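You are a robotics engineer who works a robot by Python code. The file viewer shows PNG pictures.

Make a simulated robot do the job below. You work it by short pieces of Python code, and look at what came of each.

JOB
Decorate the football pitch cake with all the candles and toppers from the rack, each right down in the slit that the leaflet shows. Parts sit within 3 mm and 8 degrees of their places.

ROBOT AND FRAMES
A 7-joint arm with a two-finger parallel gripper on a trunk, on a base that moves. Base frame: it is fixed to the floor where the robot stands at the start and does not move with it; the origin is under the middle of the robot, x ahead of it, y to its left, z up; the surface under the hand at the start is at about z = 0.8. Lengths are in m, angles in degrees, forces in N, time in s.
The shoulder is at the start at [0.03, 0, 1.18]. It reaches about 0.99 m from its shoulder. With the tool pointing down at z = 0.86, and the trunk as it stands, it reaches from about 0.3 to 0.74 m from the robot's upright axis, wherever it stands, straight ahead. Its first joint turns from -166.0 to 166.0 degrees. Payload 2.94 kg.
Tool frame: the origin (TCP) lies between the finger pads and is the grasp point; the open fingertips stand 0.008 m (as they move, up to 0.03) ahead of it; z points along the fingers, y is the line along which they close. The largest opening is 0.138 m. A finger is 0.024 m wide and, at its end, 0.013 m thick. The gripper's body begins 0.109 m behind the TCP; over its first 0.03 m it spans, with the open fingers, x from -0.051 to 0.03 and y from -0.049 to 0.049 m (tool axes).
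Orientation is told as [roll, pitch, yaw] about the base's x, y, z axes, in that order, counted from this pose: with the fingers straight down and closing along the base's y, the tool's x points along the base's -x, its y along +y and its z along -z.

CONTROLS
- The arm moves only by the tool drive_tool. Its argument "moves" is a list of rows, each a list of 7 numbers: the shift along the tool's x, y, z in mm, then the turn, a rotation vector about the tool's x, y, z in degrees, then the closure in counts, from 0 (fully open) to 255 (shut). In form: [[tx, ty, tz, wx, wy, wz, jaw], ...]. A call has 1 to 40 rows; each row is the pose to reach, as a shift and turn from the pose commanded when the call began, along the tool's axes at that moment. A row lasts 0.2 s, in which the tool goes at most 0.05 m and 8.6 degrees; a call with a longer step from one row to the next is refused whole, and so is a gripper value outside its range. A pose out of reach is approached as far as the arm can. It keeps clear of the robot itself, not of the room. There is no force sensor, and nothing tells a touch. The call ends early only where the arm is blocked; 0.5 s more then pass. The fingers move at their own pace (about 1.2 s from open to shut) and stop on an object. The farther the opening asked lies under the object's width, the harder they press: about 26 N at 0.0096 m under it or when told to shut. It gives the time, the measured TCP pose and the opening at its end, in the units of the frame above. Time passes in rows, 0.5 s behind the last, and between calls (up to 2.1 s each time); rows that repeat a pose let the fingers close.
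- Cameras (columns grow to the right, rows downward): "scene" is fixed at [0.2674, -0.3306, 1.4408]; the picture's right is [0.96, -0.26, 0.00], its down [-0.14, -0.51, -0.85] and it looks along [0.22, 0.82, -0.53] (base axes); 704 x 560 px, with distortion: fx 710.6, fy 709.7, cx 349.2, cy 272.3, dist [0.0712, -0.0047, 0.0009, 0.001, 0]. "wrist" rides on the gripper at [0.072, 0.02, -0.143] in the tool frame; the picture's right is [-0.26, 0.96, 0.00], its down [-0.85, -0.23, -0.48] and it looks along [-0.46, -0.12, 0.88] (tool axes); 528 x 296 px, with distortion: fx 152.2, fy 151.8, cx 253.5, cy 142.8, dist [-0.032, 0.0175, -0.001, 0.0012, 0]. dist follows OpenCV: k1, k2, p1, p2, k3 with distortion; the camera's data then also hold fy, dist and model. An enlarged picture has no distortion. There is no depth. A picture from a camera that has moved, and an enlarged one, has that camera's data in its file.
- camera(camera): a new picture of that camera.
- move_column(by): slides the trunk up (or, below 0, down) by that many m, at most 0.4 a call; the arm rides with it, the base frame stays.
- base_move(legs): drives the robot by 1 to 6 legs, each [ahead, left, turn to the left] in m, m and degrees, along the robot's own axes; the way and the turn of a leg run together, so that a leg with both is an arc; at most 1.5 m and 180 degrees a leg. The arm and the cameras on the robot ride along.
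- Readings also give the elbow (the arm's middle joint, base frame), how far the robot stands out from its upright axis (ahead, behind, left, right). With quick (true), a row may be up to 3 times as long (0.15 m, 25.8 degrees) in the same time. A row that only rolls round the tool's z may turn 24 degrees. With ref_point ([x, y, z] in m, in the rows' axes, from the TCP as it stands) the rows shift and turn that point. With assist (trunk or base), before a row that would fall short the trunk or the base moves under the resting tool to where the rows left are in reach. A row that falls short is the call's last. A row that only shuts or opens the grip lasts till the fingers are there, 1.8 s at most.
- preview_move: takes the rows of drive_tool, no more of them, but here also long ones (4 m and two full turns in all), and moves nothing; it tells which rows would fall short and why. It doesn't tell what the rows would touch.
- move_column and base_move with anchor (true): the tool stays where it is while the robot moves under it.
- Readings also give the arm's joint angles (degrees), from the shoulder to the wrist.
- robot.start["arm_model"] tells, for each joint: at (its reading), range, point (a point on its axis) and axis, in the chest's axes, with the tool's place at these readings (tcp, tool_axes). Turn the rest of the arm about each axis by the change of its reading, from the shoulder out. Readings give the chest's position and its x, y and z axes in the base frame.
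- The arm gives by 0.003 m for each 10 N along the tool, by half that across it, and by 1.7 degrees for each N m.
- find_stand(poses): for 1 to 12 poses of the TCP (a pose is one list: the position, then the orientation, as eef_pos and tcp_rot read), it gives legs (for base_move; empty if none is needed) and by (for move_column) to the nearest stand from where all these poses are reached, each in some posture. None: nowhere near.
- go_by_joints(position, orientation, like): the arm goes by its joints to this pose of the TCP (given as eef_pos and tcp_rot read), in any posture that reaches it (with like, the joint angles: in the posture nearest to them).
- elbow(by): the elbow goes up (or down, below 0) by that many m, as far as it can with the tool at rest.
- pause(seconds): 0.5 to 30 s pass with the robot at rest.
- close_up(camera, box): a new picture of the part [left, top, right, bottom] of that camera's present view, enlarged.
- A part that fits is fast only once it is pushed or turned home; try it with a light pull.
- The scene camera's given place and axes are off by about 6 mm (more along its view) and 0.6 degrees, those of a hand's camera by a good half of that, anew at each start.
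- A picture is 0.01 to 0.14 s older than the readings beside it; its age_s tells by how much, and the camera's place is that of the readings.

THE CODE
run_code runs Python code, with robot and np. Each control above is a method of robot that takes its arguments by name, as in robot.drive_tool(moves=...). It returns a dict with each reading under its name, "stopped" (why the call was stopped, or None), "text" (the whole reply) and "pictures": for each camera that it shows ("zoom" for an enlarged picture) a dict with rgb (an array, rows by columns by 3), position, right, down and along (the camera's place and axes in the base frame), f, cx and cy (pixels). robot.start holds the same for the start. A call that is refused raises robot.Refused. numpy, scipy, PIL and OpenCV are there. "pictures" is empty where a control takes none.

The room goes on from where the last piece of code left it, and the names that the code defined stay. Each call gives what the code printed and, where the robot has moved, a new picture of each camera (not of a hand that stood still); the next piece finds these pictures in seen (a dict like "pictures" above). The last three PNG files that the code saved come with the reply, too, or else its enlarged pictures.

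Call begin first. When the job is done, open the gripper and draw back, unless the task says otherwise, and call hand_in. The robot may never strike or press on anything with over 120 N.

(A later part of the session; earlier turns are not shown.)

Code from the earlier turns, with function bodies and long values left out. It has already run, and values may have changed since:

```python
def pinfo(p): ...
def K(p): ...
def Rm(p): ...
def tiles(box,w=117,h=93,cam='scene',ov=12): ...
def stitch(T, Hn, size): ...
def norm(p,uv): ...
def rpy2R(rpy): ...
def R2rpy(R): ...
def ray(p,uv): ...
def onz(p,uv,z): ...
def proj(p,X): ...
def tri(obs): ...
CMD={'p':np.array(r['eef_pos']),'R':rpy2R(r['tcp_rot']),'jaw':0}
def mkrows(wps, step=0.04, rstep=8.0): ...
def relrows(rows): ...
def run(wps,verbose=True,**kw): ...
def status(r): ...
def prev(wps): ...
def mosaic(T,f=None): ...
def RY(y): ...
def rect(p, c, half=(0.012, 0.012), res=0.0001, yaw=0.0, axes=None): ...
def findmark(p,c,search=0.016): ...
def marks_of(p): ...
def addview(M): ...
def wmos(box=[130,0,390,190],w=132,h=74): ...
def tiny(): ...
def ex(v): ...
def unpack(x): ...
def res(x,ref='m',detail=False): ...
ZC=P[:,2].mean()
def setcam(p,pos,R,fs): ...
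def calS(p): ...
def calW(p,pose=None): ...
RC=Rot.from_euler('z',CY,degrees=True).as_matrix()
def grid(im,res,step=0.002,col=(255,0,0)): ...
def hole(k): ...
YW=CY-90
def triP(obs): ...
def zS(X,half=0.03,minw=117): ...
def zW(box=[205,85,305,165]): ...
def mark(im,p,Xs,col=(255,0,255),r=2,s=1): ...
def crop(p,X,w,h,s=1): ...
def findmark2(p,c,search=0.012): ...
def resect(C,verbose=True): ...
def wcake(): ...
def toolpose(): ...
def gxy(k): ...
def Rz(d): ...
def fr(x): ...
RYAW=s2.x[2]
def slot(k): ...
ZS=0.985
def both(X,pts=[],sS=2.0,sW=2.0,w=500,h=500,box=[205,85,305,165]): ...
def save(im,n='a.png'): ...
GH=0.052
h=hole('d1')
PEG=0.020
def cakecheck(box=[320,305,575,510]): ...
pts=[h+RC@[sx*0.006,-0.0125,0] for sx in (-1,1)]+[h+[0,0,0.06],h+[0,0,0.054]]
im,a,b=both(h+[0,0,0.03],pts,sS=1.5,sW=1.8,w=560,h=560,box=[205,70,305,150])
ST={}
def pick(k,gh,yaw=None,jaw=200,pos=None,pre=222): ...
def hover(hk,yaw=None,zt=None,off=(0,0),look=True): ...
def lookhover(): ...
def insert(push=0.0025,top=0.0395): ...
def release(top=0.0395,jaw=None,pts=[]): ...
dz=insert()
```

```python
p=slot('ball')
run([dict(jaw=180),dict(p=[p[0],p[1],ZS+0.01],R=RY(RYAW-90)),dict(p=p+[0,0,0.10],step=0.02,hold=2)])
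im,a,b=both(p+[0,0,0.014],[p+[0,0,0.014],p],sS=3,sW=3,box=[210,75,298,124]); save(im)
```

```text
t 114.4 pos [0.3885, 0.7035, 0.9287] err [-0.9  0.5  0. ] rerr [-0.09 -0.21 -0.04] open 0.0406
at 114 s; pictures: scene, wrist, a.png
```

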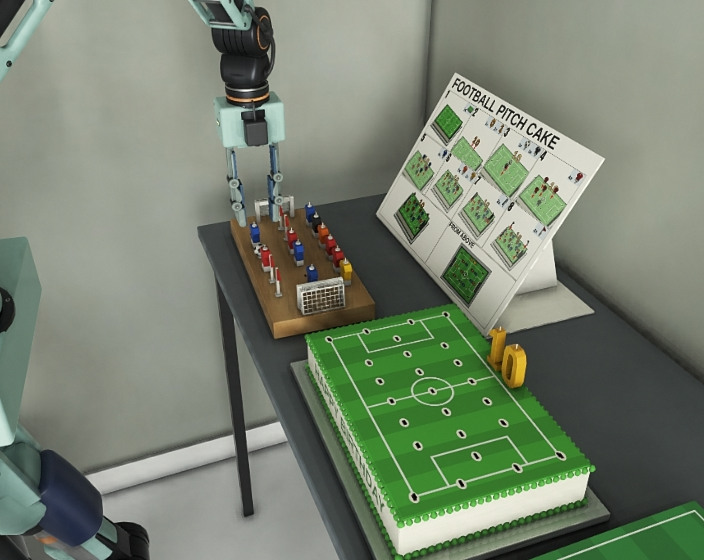

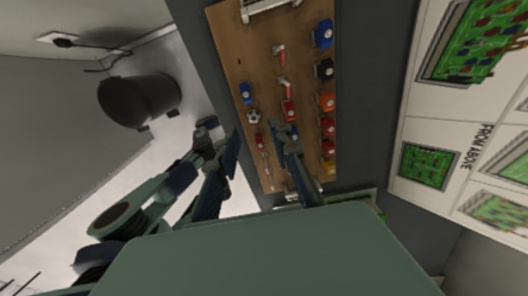

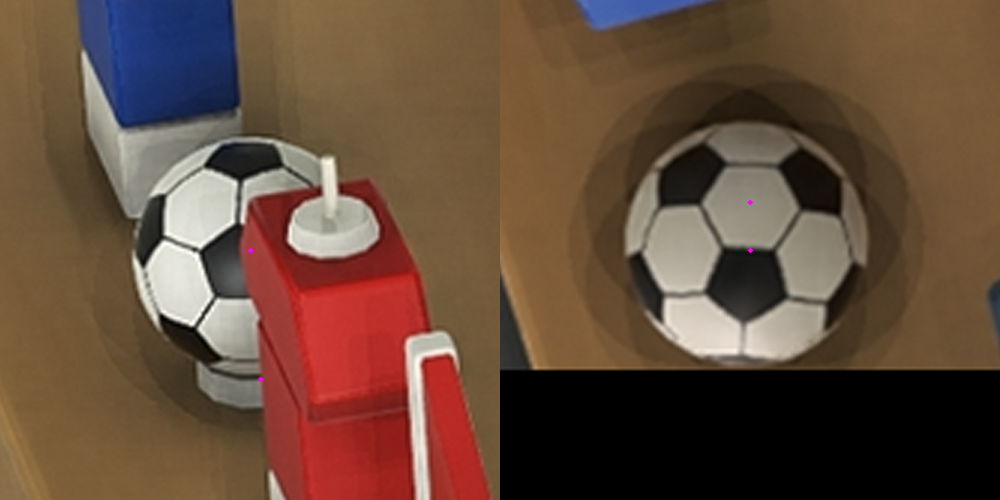

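```python
def pick(k,gh,yaw=None,jaw=200,pos=None,pre=222,here=False):
    p=slot(k) if pos is None else pos; yaw=RYAW-90 if yaw is None else yaw
    w=[] if here else [dict(p=[*CMD['p'][:2],max(ZS,CMD['p'][2])],jaw=jaw),dict(p=[p[0],p[1],ZS],R=RY(yaw))]
    run(w+[dict(p=p+[0,0,0.10],jaw=jaw,step=0.02,hold=1),dict(p=p+[0,0,gh+0.01],step=0.015),dict(p=p+[0,0,gh],step=0.005,hold=1)],verbose=False)
    r=run([dict(jaw=pre),dict(jaw=255,hold=2)])
    ST.update(k=k,gh=gh,jaw=jaw,w=r['opening'])
    r=run([dict(p=p+[0,0,gh+0.02],step=0.004),dict(p=[p[0],p[1],ZS+0.01],step=0.02)],verbose=False)
    print('lifted',r['opening'])
pick('ball',0.035,jaw=190,pre=206,here=True); hover('m0')
```

```text
t 118.0 pos [0.3901, 0.7028, 0.8632] err [ 0.7 -0.2 -0.5] rerr [-0.09 -0.21 -0.04] open 0.0217
lifted 0.0217
t 125.7 pos [0.5326, 0.2681, 0.9274] err [ 0.8  0.5 -1.2] rerr [0.   0.   0.03] open 0.0217
10 marks rms 0.09 true-cmd [-0.17  0.06 -0.02] [-0.09 -0.05  0.02] meas-cmd [ 0.8  0.5 -1.2]
at 126 s; pictures: scene, wrist, a.png
```

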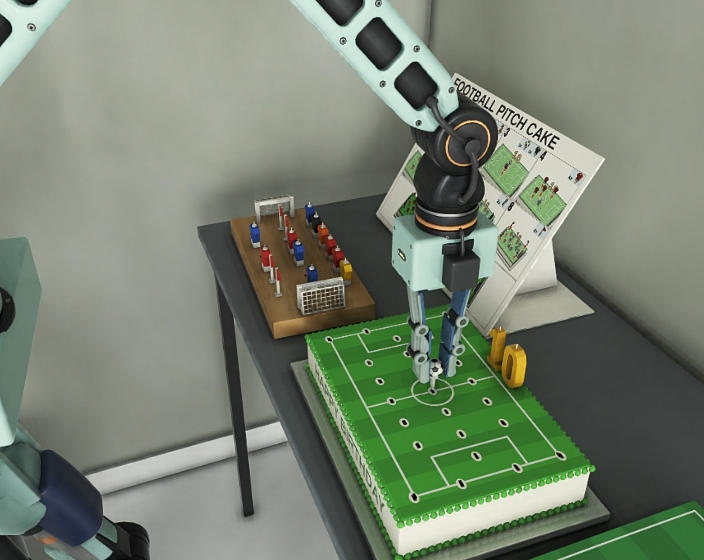

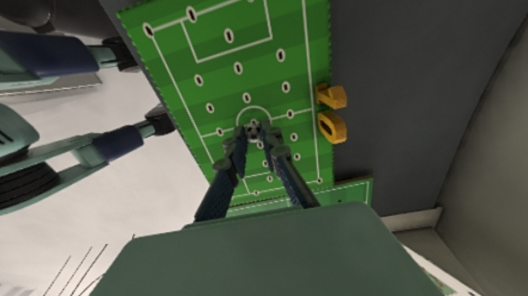

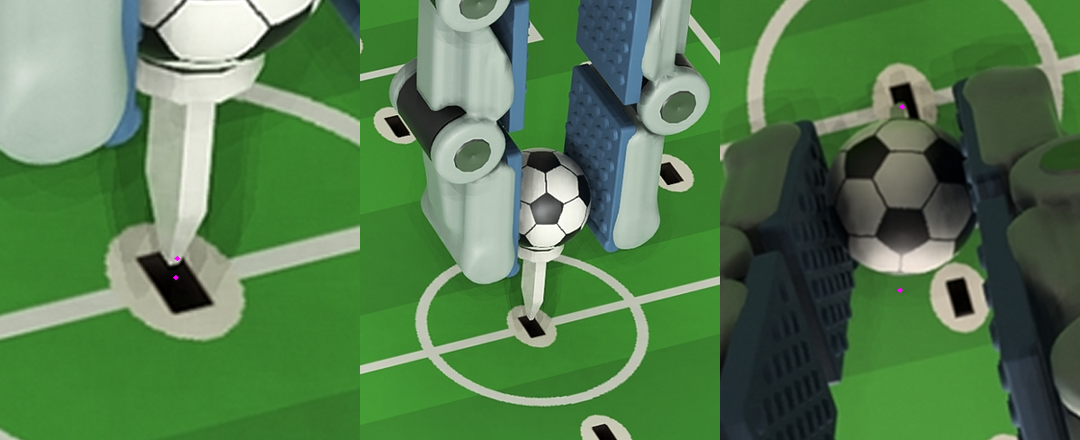

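```python
def release(top=0.0395,jaw=None,pts=[]):
    h=ST['h']; q=h+ST['off']; gh=ST['gh']
    run([dict(p=q+[0,0,gh-0.0005],hold=1),dict(jaw=jaw or ST['jaw'],hold=1),dict(p=q+[0,0,gh+0.04],step=0.01),dict(p=[q[0],q[1],ZS+0.015],step=0.02,hold=1)],verbose=False)
    pose=resect(wcake(),verbose=False) or toolpose()
    a=crop(zS(h+[0,0,0.03]),h+[0,0,top/2],400,440,1.3); b=crop(calW(zW([205,75,305,140]),pose),h+[0,0,top/2],400,440,2.0)
    P_=[h+[0,0,top]]+pts
    im=np.hstack([mark(x['rgb'].copy(),x,P_) for x in (a,b)]); save(im,'b.png'); return im
dz=insert(push=0.002)
assert dz<0.5
release(0.0137)
pick('black',0.040); hover('n0')
```

```text
entry err [0.1 0.1 0.3]
pushed: err [ 0.  -0.5  0.8] height over nominal seat -1.16
t 138.3 pos [0.4969, 0.7516, 0.8684] err [ 0.4  0.5 -0.3] rerr [ 0.11 -0.09  0.06] open 0.0119
lifted 0.0119
t 146.1 pos [0.4818, 0.2637, 0.9345] err [1.9 0.4 0.9] rerr [-0.11  0.09  0.13] open 0.0119
10 marks rms 0.09 true-cmd [0.81 0.13 0.54] [-0.23  0.04  0.07] meas-cmd [1.9 0.4 0.9]
at 146 s; pictures: scene, wrist, b.png, a.png
```

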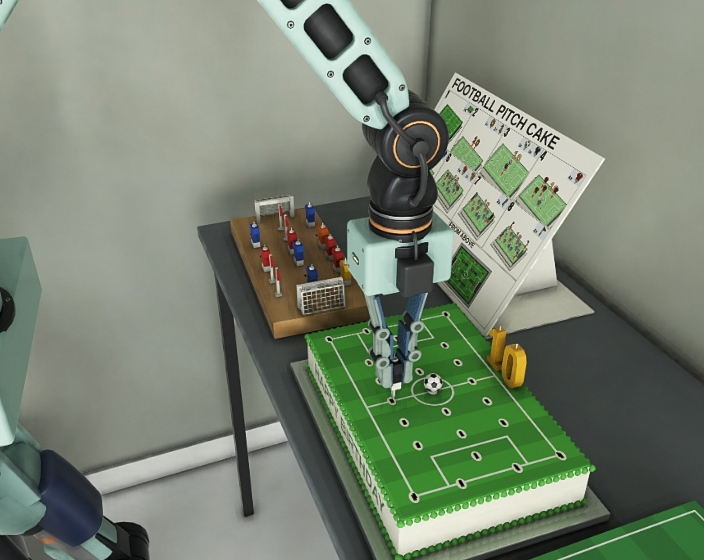

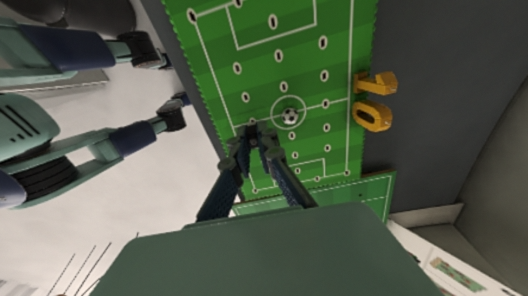

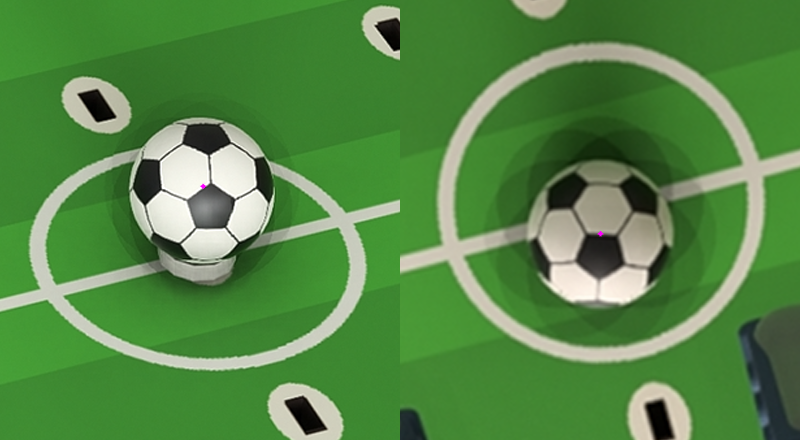

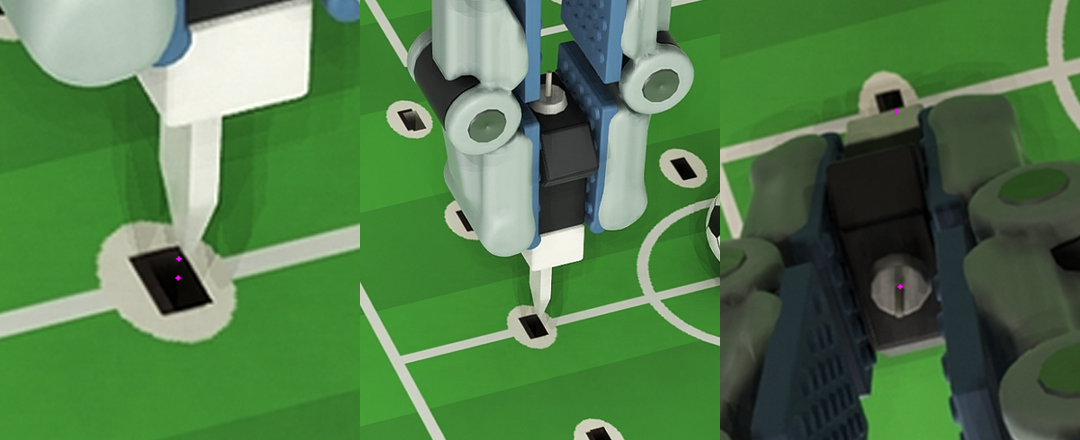

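```python
def trim(tol=0.45,n=4):
    h=ST['h']; gh=ST['gh']
    for i in range(n):
        pose=resect(wcake(),verbose=False) or toolpose()
        tip=pose[0]+pose[1]@np.array([0,0,gh+PEG])+ST.get('tipoff',np.zeros(3))
        e=1000*RC.T@(tip-h); print('tip err',e.round(2))
        if abs(e[0])<tol and abs(e[1])<0.9: return True
        e[2]=0; ST['off']=ST['off']-0.6*RC@e/1000
        run([dict(p=h+ST['off']+[0,0,gh+PEG+0.002],hold=1)],verbose=False)
    return False
def hover(hk,yaw=None,zt=None,off=(0,0),look=True):
    h=hole(hk); gh=ST['gh']; yaw=YW if yaw is None else yaw
    zt=zt or ZC+gh+PEG+0.075
    ST.update(h=h,hk=hk,off=RC@np.r_[off,0]); q=h+ST['off']
    run([dict(p=[*CMD['p'][:2],zt],step=0.03),dict(p=[q[0],q[1],zt],R=RY(yaw),step=0.035,hold=1),dict(p=q+[0,0,gh+PEG+0.012],step=0.015),dict(p=q+[0,0,gh+PEG+0.002],step=0.004,hold=1)],verbose=False)
    trim()
    if look: return lookhover()
trim()
dz=insert()
assert dz<0.5
release()
pick('redF2',0.040); hover('f2')
```

```text
tip err [ 0.76 -0.18  2.54]
tip err [-0.4  -0.03  1.97]
entry err [-0.2 -0.1  0.1]
pushed: err [ 0.2 -0.1  1. ] height over nominal seat -1.5
t 158.8 pos [0.5041, 0.6277, 0.8673] err [-0.4 -0.7 -1.4] rerr [ 0.01 -0.2  -0.04] open 0.0119
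lifted 0.0119
tip err [ 0.07 -0.65  2.36]
6 marks rms 0.09 true-cmd [ 0.13 -0.57  0.36] [-0.07  0.    0.07] meas-cmd [-0.  -1.1 -1.4]
at 166 s; pictures: scene, wrist, b.png, a.png
```

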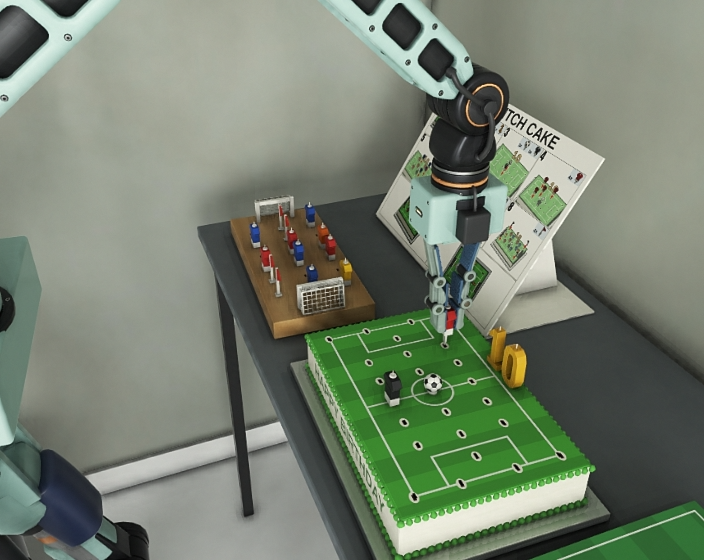

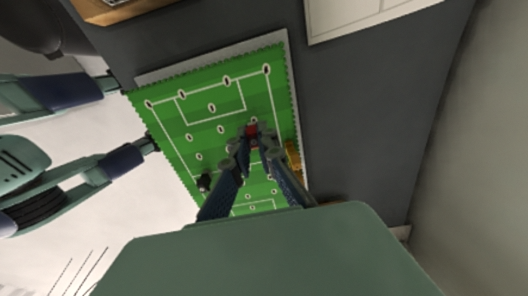

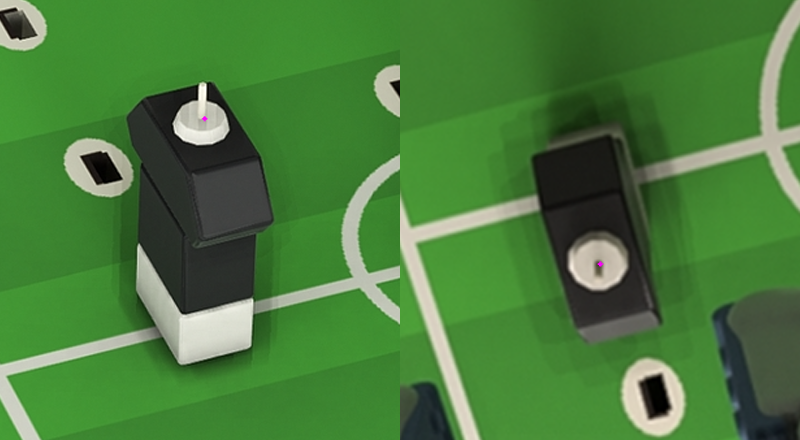

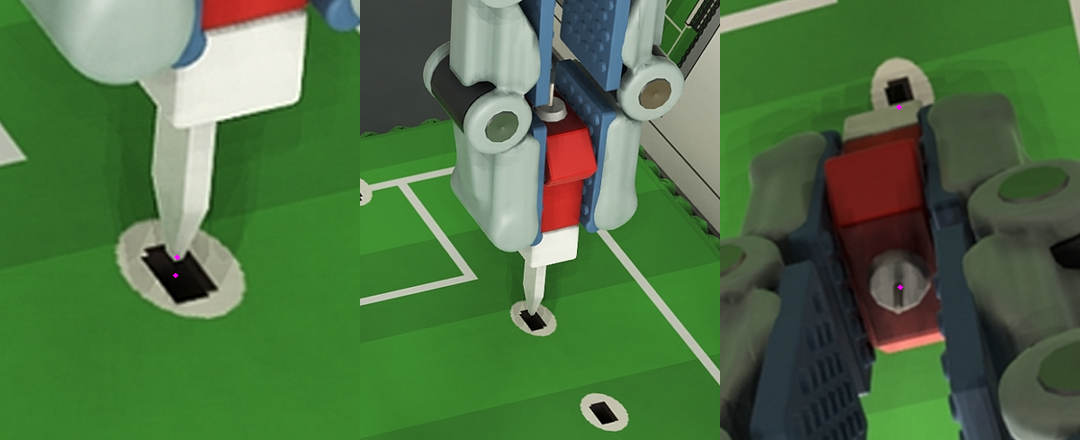

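```python
dz=insert()
assert dz<0.3
release()
pick('redF1',0.040); hover('n2')
```

```text
entry err [ 0.5 -0.1  0.2]
pushed: err [ 0.3 -0.3  1.1] height over nominal seat -1.37
t 178.5 pos [0.502, 0.6688, 0.8684] err [ 0.2 -0.5 -0.3] rerr [-0.1  -0.01 -0.04] open 0.012
lifted 0.012
tip err [ 0.14 -0.21  1.77]
7 marks rms 0.1 true-cmd [ 0.13  0.07 -0.21] [-0.24 -0.03  0.07] meas-cmd [ 0.4  1.3 -1.3]
at 186 s; pictures: scene, wrist, b.png, a.png
```

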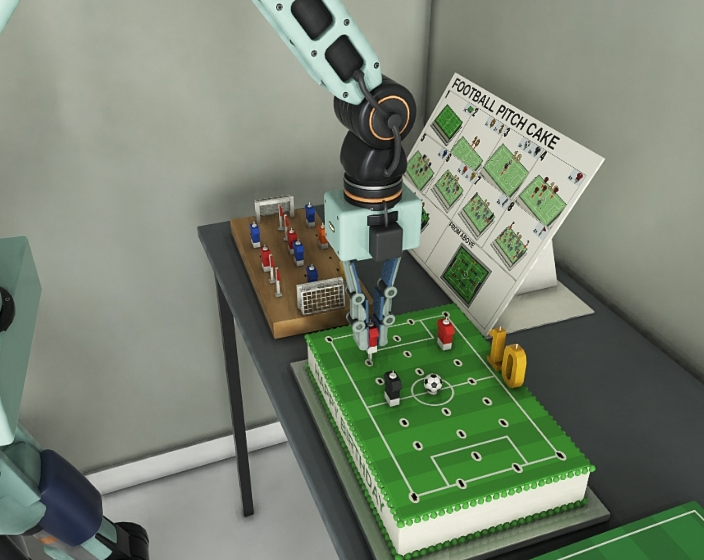

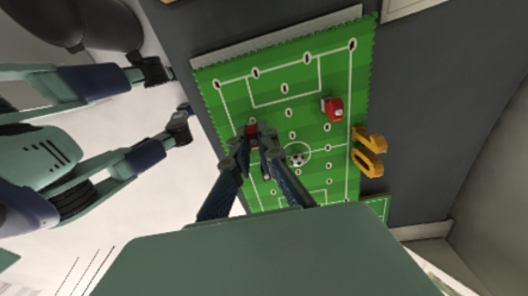

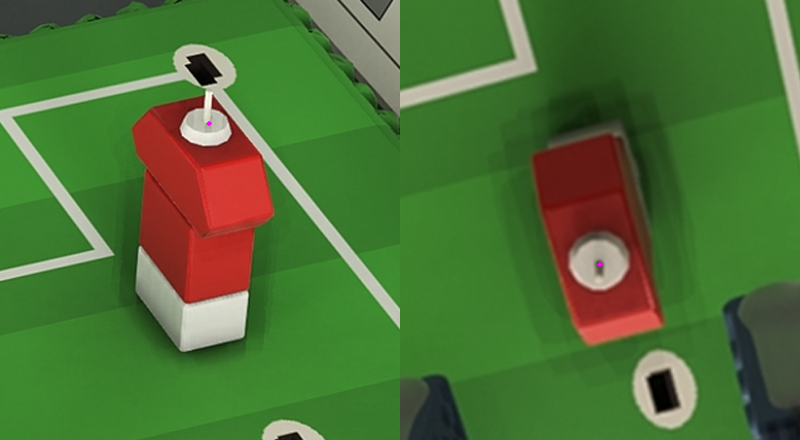

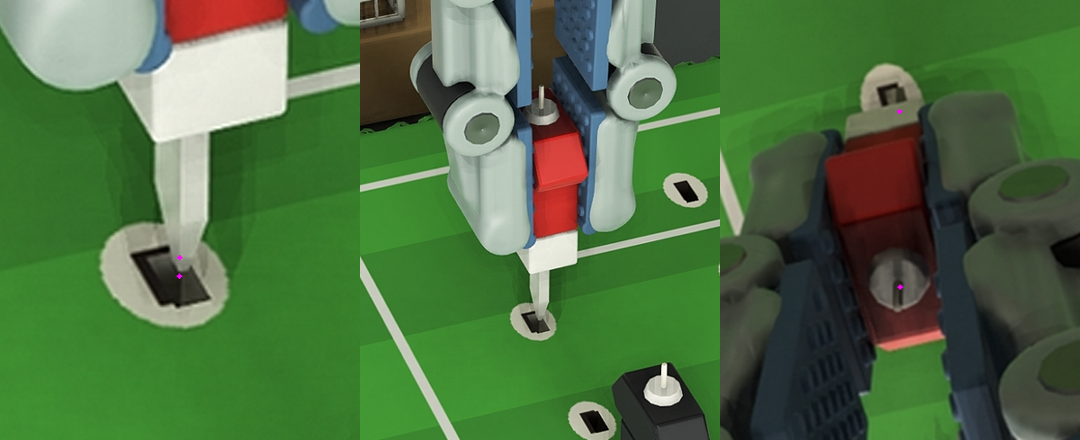

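```python
dz=insert()
assert dz<0.3
release()
pick('redM',0.040); hover('m1')
```

```text
entry err [-0.  -0.7  0.6]
pushed: err [ 0.  -0.3  2. ] height over nominal seat -0.51
t 197.8 pos [0.4451, 0.7067, 0.8689] err [0.8 0.1 0.2] rerr [ 0.11 -0.09  0.16] open 0.0117
lifted 0.0117
tip err [0.6  0.03 2.15]
tip err [ 0.77 -0.12  2.09]
tip err [-0.55 -0.79  2.09]
tip err [-0.17  0.25  2.07]
8 marks rms 0.11 true-cmd [ 0.35 -0.04  0.06] [-0.2   0.01  0.1 ] meas-cmd [0.3 0.2 0.7]
at 207 s; pictures: scene, wrist, b.png, a.png
```

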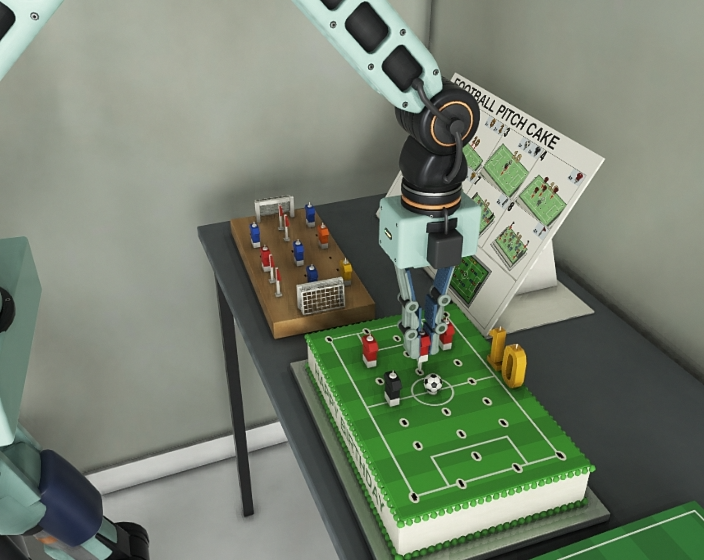

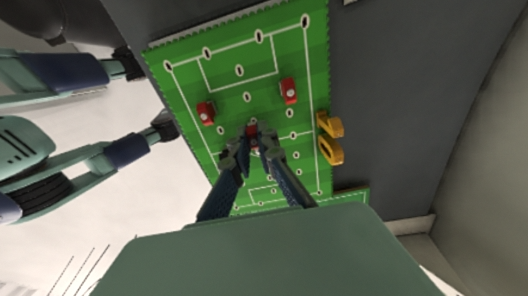

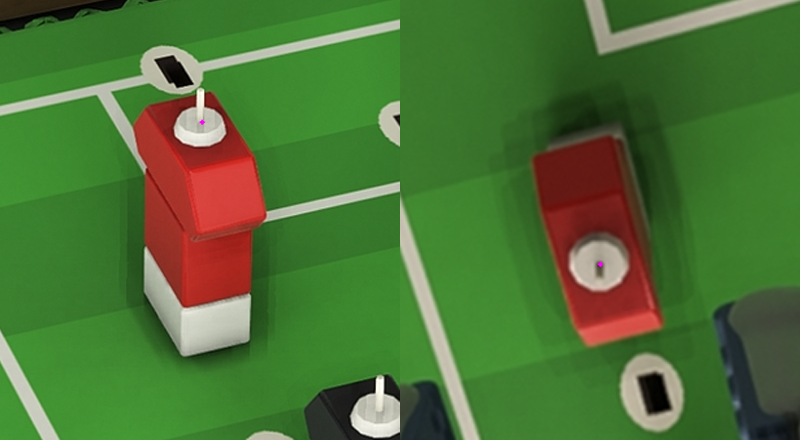

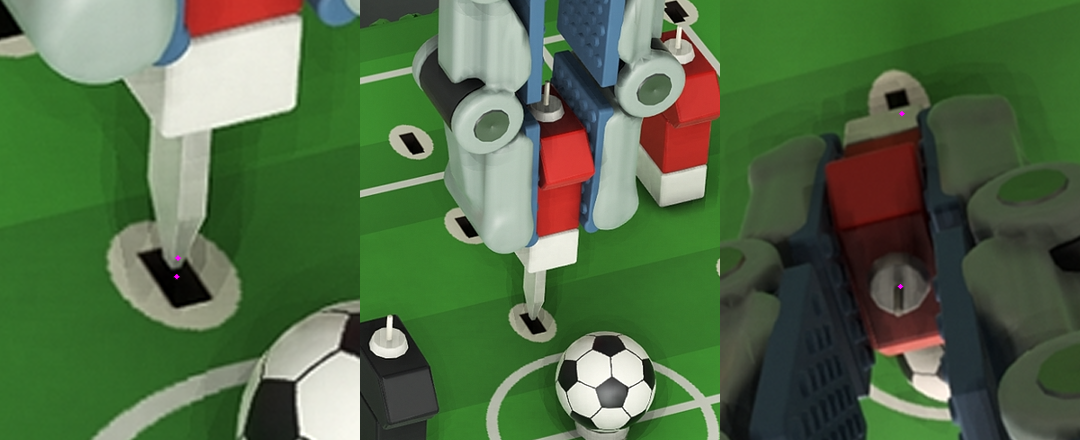

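```python
dz=insert()
assert dz<0.3
release()
pick('redN',0.040); hover('f-1')
```

```text
entry err [ 0.6 -0.   0.4]
pushed: err [ 0.3 -0.2  2.1] height over nominal seat -0.44
t 219.0 pos [0.3933, 0.6616, 0.8679] err [ 1.3 -0.5 -0.8] rerr [-0.09 -0.11 -0.04] open 0.0119
lifted 0.0119
tip err [ 0.25 -0.93  2.24]
tip err [ 0.37 -0.64  2.12]
5 marks rms 0.11 true-cmd [ 0.58 -0.94  0.1 ] [-0.21 -0.02  0.05] meas-cmd [ 1.5 -0.1 -1.6]
at 228 s; pictures: scene, wrist, b.png, a.png
```

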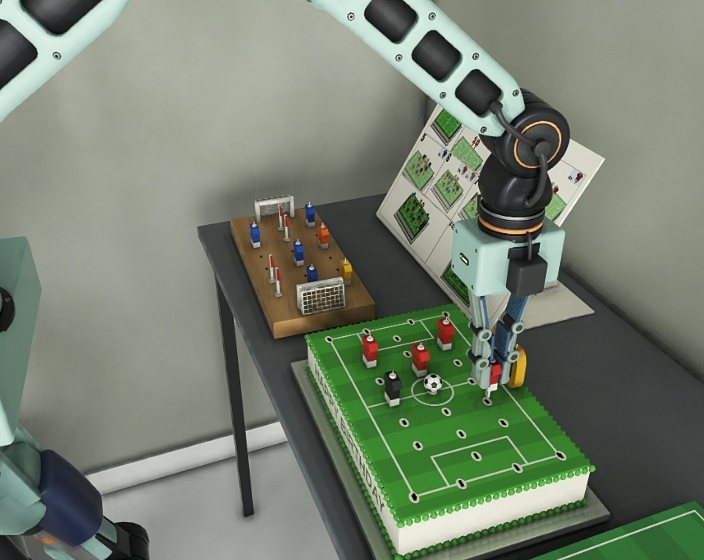

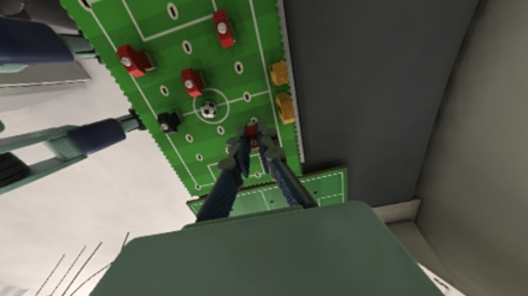

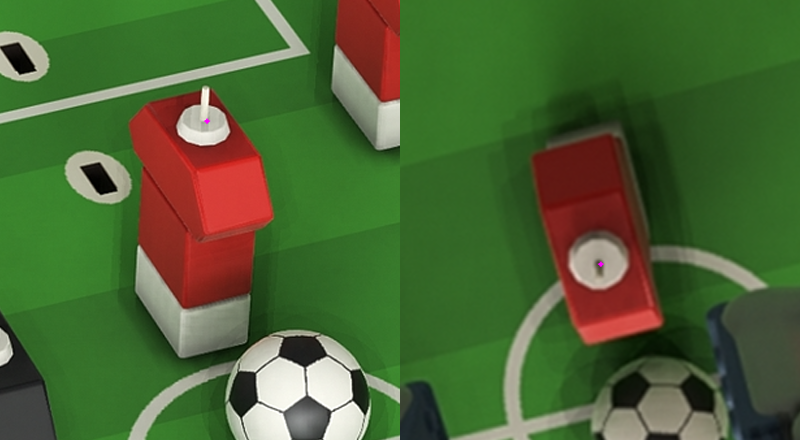

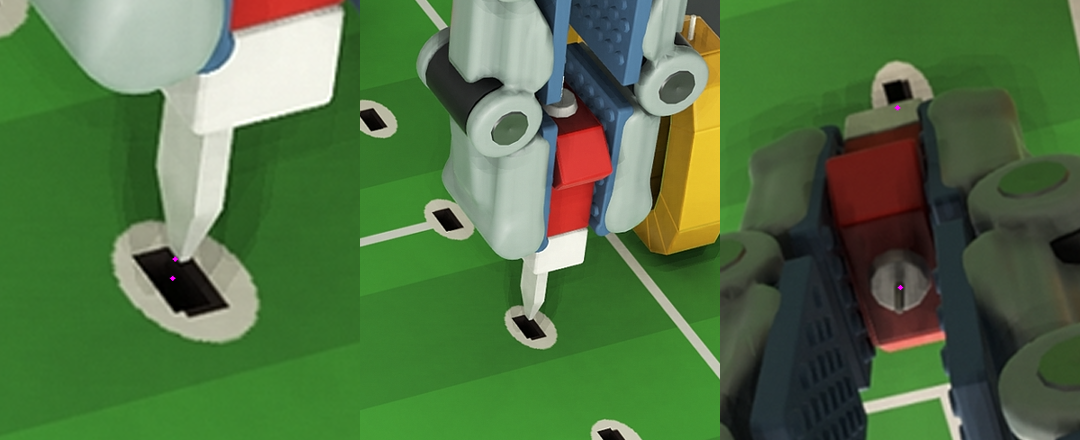

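```python
dz=insert()
assert dz<0.3
release(jaw=216)
pick('blueM2',0.040); hover('f1')
```

```text
entry err [ 0.4 -0.4 -0. ]
pushed: err [ 0.5 -0.6  0.8] height over nominal seat -1.67
t 240.1 pos [0.4537, 0.5841, 0.8686] err [ 1.4  0.2 -0.1] rerr [-0.1  -0.01 -0.04] open 0.012
lifted 0.012
tip err [ 0.66 -0.5   2.07]
tip err [ 0.09 -0.37  1.79]
5 marks rms 0.08 true-cmd [ 0.44 -0.63 -0.21] [ 0.   -0.1  -0.08] meas-cmd [-0.9 -0.9  0.2]
at 247 s; pictures: scene, wrist, b.png, a.png
```

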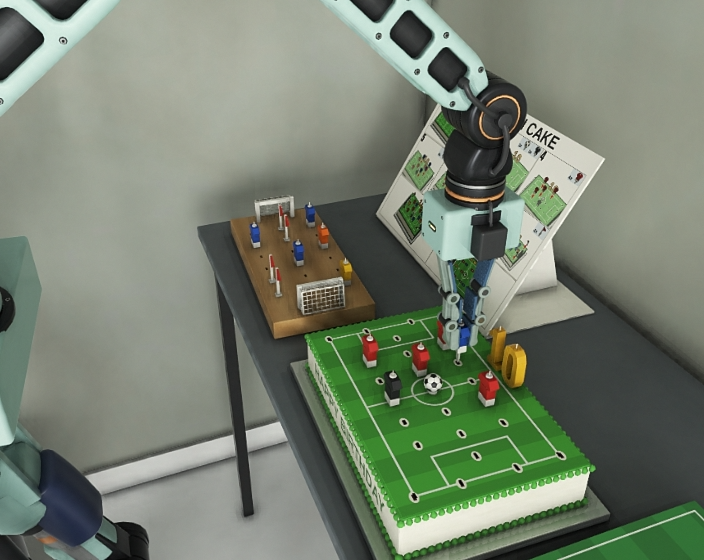

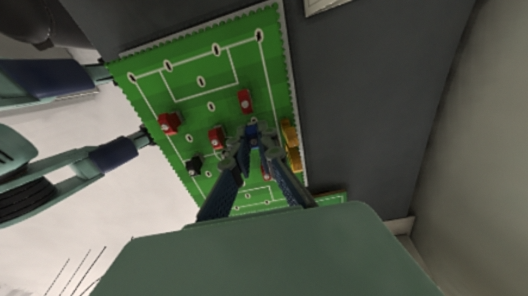

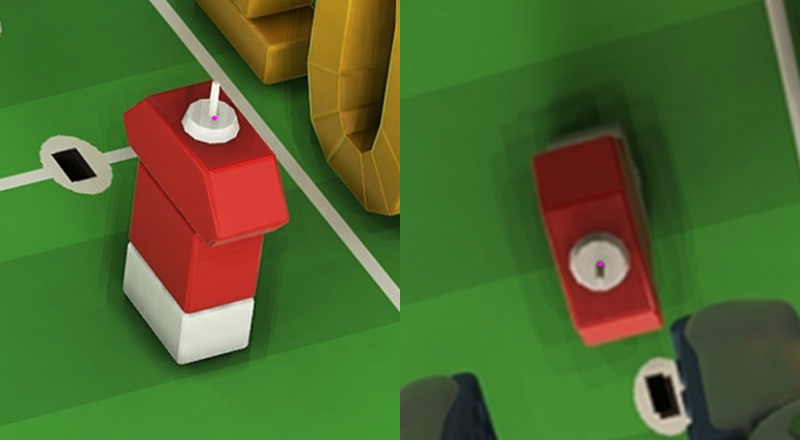

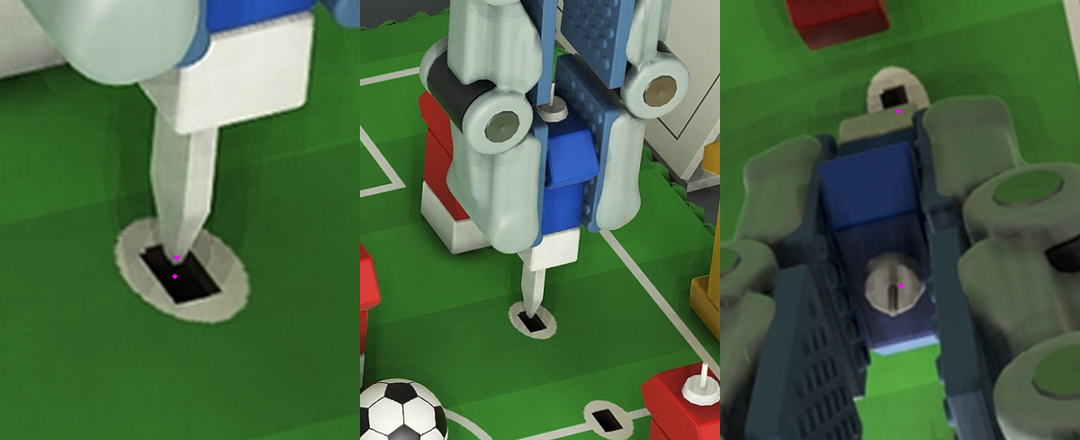

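```python
dz=insert()
assert dz<0.3
release(jaw=216)
pick('blueM1',0.040); hover('f-2')
```

```text
entry err [ 0.  -0.3  0.4]
pushed: err [ 0.4 -0.4  1.7] height over nominal seat -0.75
t 259.4 pos [0.4471, 0.6649, 0.8686] err [ 0.2 -0.8 -0.1] rerr [ 0.    0.   -0.14] open 0.012
lifted 0.012
tip err [ 0.22 -0.36  2.38]
5 marks rms 0.07 true-cmd [ 0.13 -0.26  0.37] [-0.08 -0.11 -0.14] meas-cmd [-0.1  0.1 -1. ]
at 267 s; pictures: scene, wrist, b.png, a.png
```

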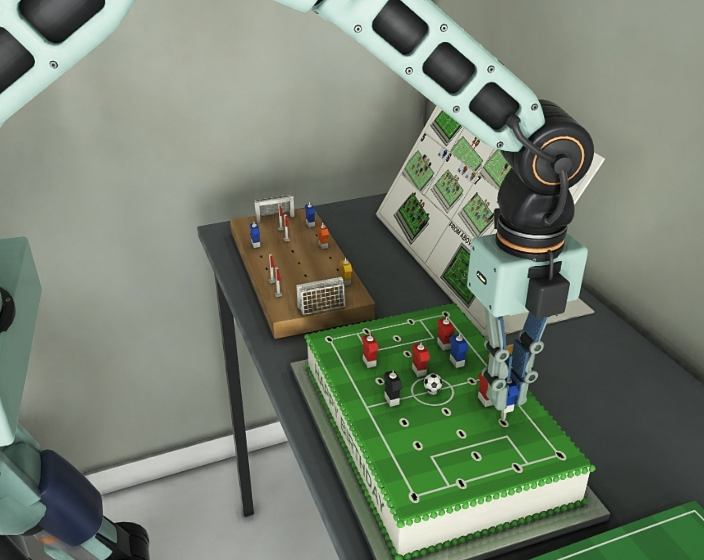

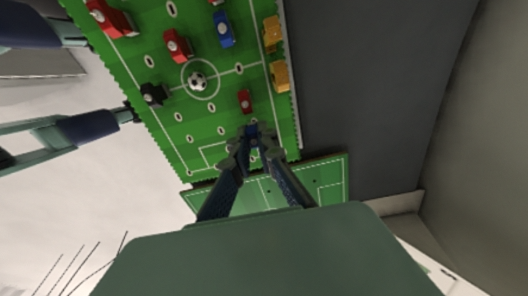

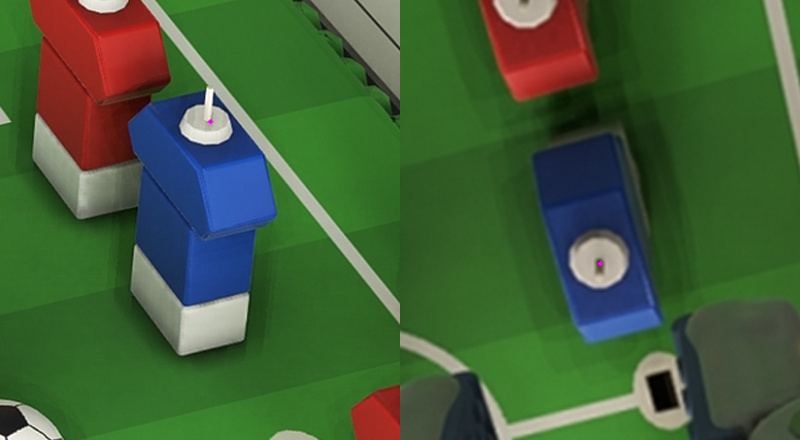

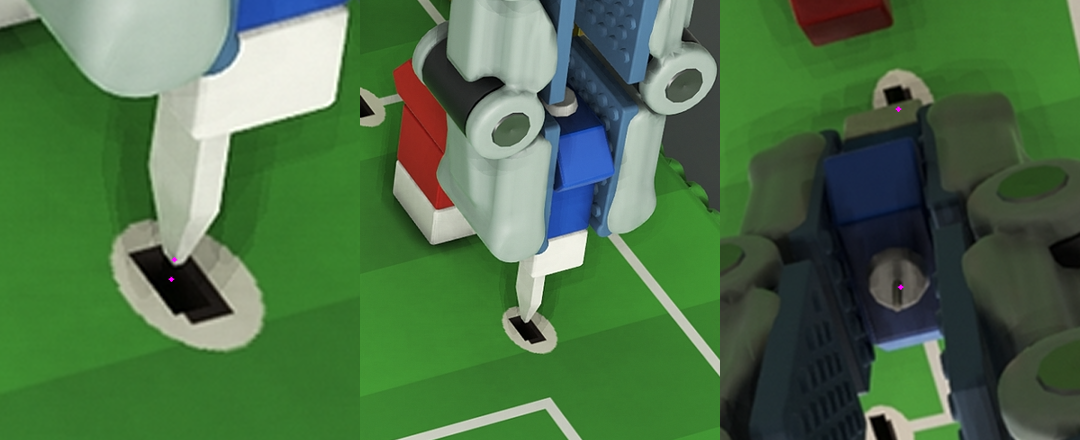

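```python
dz=insert()
assert dz<0.3
release(jaw=210)
pick('blueN',0.040); hover('m-2')
```

```text
entry err [ 0.4 -0.2  1. ]
pushed: err [ 0.4 -0.4  1.7] height over nominal seat -0.79
t 280.4 pos [0.3868, 0.7426, 0.8679] err [ 0.1 -1.3 -0.8] rerr [ 0.1   0.01 -0.14] open 0.012
lifted 0.012
tip err [ 0.22 -0.72  2.35]
6 marks rms 0.1 true-cmd [-0.05 -0.48  0.35] [-0.21 -0.3  -0.16] meas-cmd [ 0.3 -0.7 -0.2]
at 289 s; pictures: scene, wrist, b.png, a.png
```

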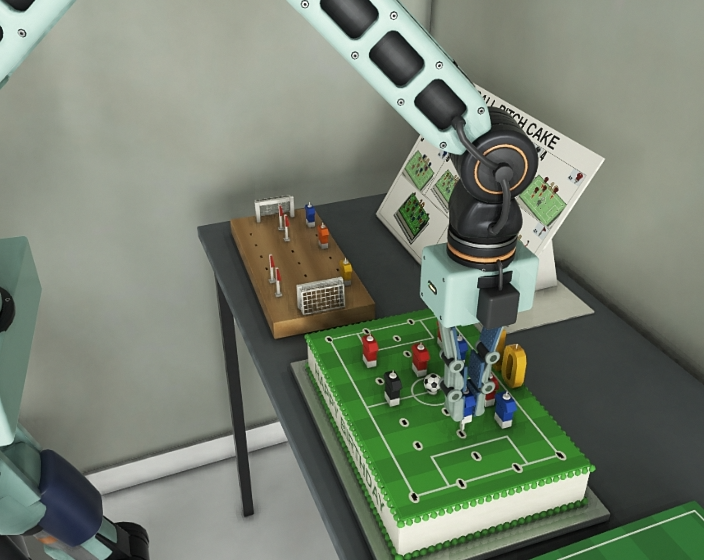

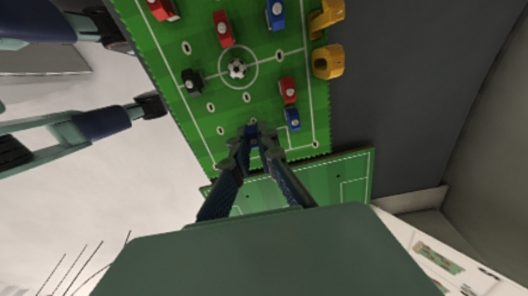

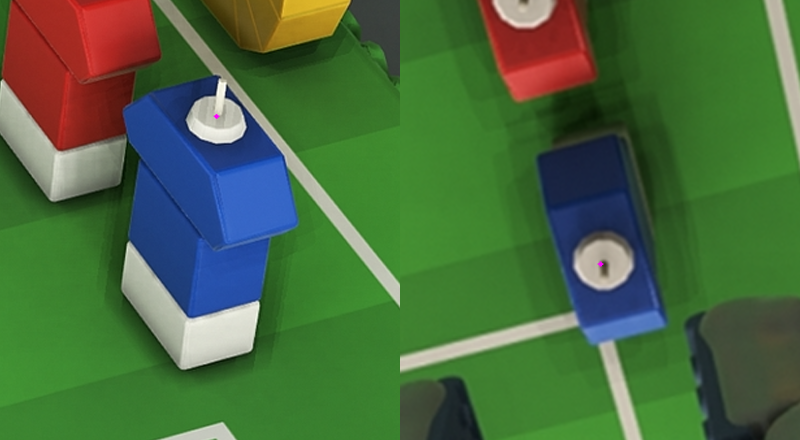

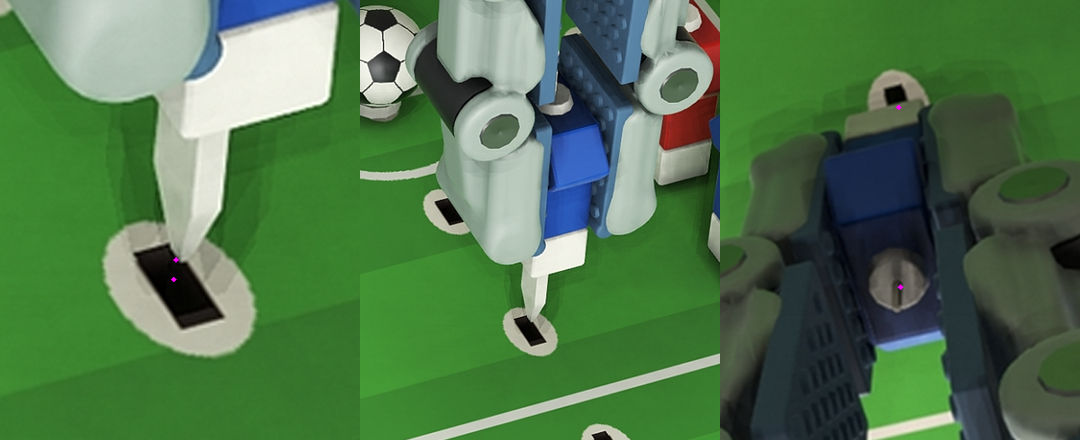

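```python
dz=insert()
assert dz<0.3
release(jaw=210)
pick('blueF',0.040); hover('n-1')
```

```text
entry err [0.5 0.1 0.3]
pushed: err [-0.1 -0.3  1.4] height over nominal seat -1.08
t 302.5 pos [0.4939, 0.7922, 0.8675] err [ 0.1  0.2 -1.2] rerr [-0.01  0.2  -0.24] open 0.012
lifted 0.012
tip err [ 0.67 -0.33  2.11]
tip err [ 0.62 -0.13  1.99]
tip err [-0.38  0.26  2.07]
4 marks rms 0.1 true-cmd [0.38 0.1  0.07] [-0.09 -0.02 -0.06] meas-cmd [ 1.1 -0.   0.3]
at 312 s; pictures: scene, wrist, b.png, a.png
```

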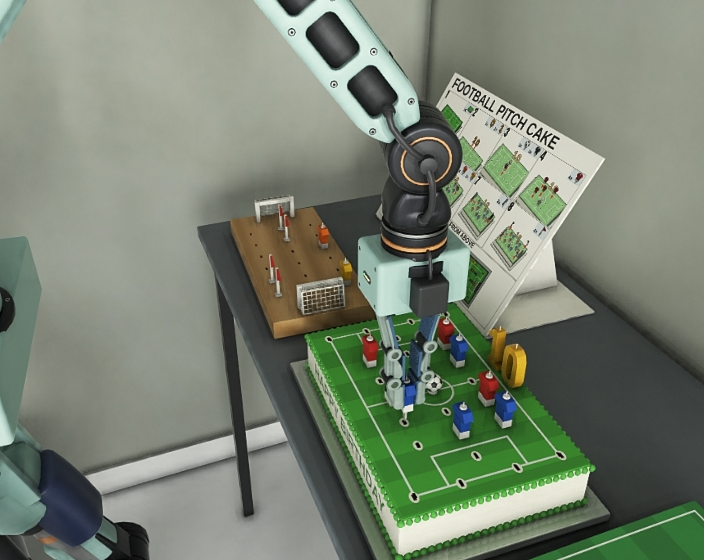

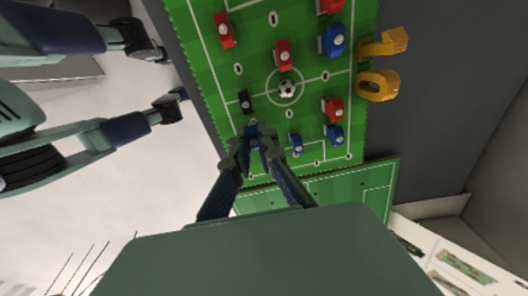

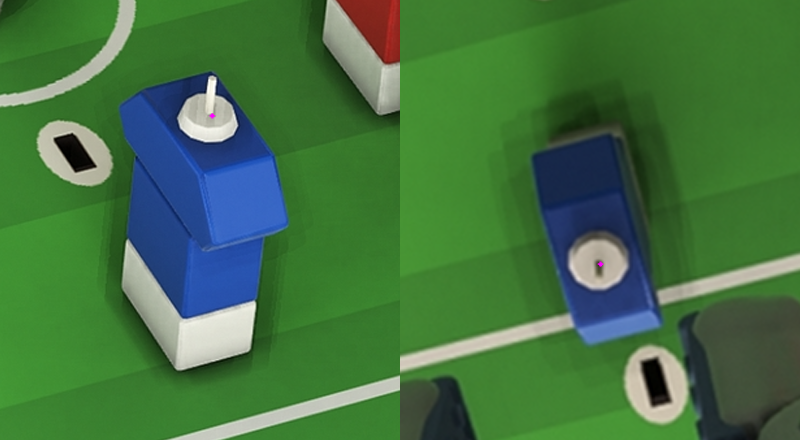

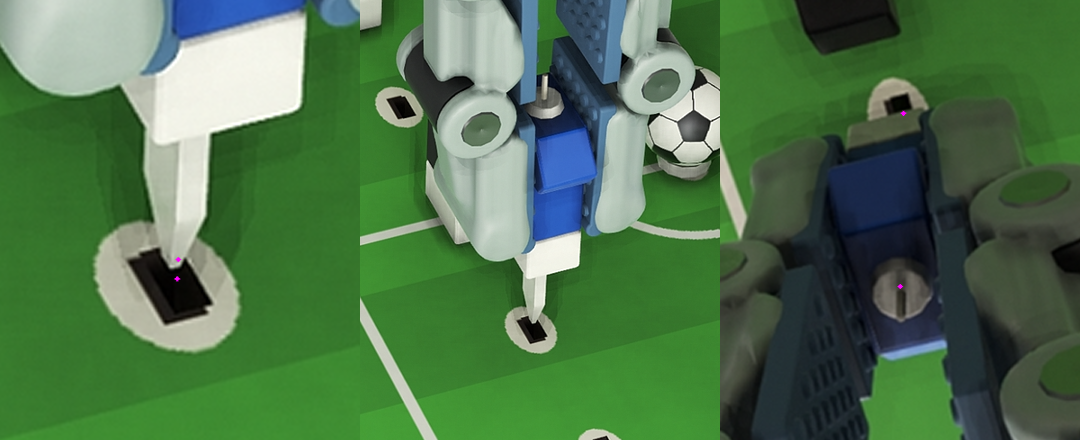

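```python
dz=insert()
assert dz<0.3
release(jaw=210)
pick('orange',0.040); hover('m-3')
```

```text
entry err [ 0.3 -0.5  0.1]
pushed: err [ 0.5 -0.3  1.6] height over nominal seat -0.89
t 324.9 pos [0.5001, 0.7099, 0.87] err [ 1.  -0.3  1.3] rerr [-0.02  0.3  -0.14] open 0.0117
lifted 0.0117
tip err [ 0.3  -0.31  2.47]
4 marks rms 0.05 true-cmd [ 0.27 -0.14  0.48] [-0.14 -0.05 -0.1 ] meas-cmd [-0.6  0.3 -0.3]
at 333 s; pictures: scene, wrist, b.png, a.png
```

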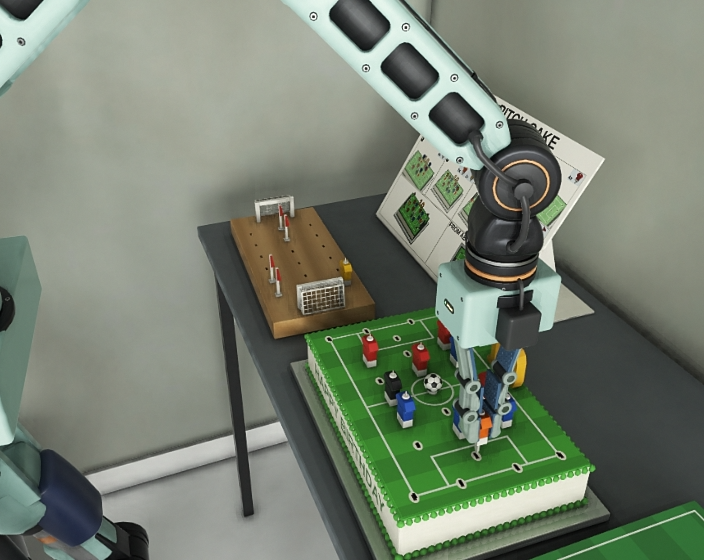

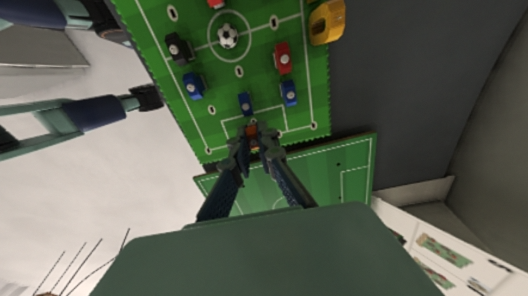

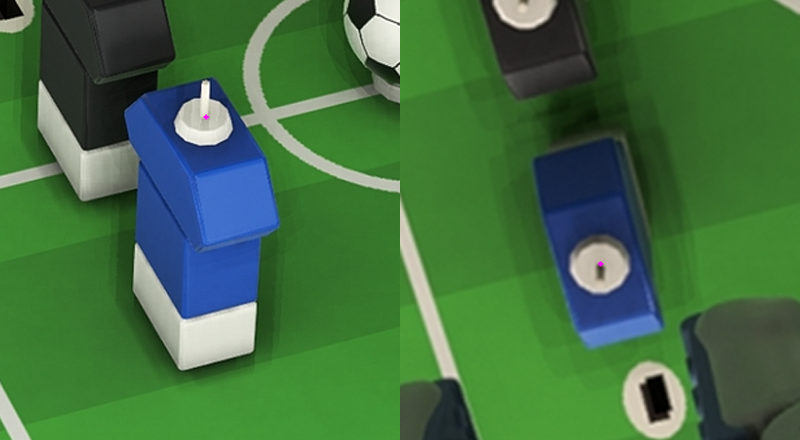

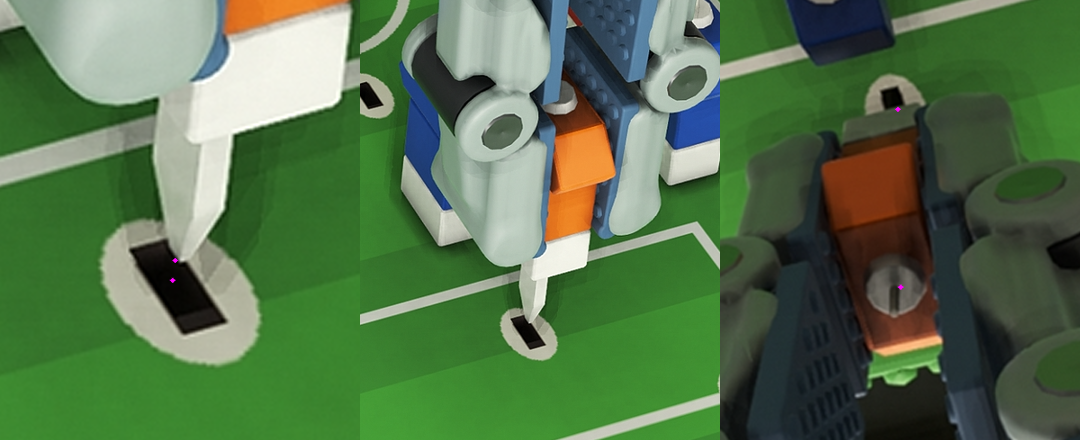

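```python
ST['off']=ST['off']+RC@[-0.0004,0,0]
dz=insert()
assert dz<0.3
release(jaw=210)
pick('yellow',0.040); hover('m3')
```

```text
entry err [ 0.4 -0.1  0.2]
pushed: err [ 0.4 -0.4  1.4] height over nominal seat -1.13
t 345.5 pos [0.508, 0.5861, 0.8672] err [ 0.8 -1.3 -1.5] rerr [ 0.21 -0.19  0.06] open 0.0117
lifted 0.0117
tip err [ 0.11 -0.29  2.41]
4 marks rms 0.03 true-cmd [ 0.18 -0.28  0.42] [0.01 0.05 0.03] meas-cmd [ 0.3 -1.6 -0.1]
at 352 s; pictures: scene, wrist, b.png, a.png
```

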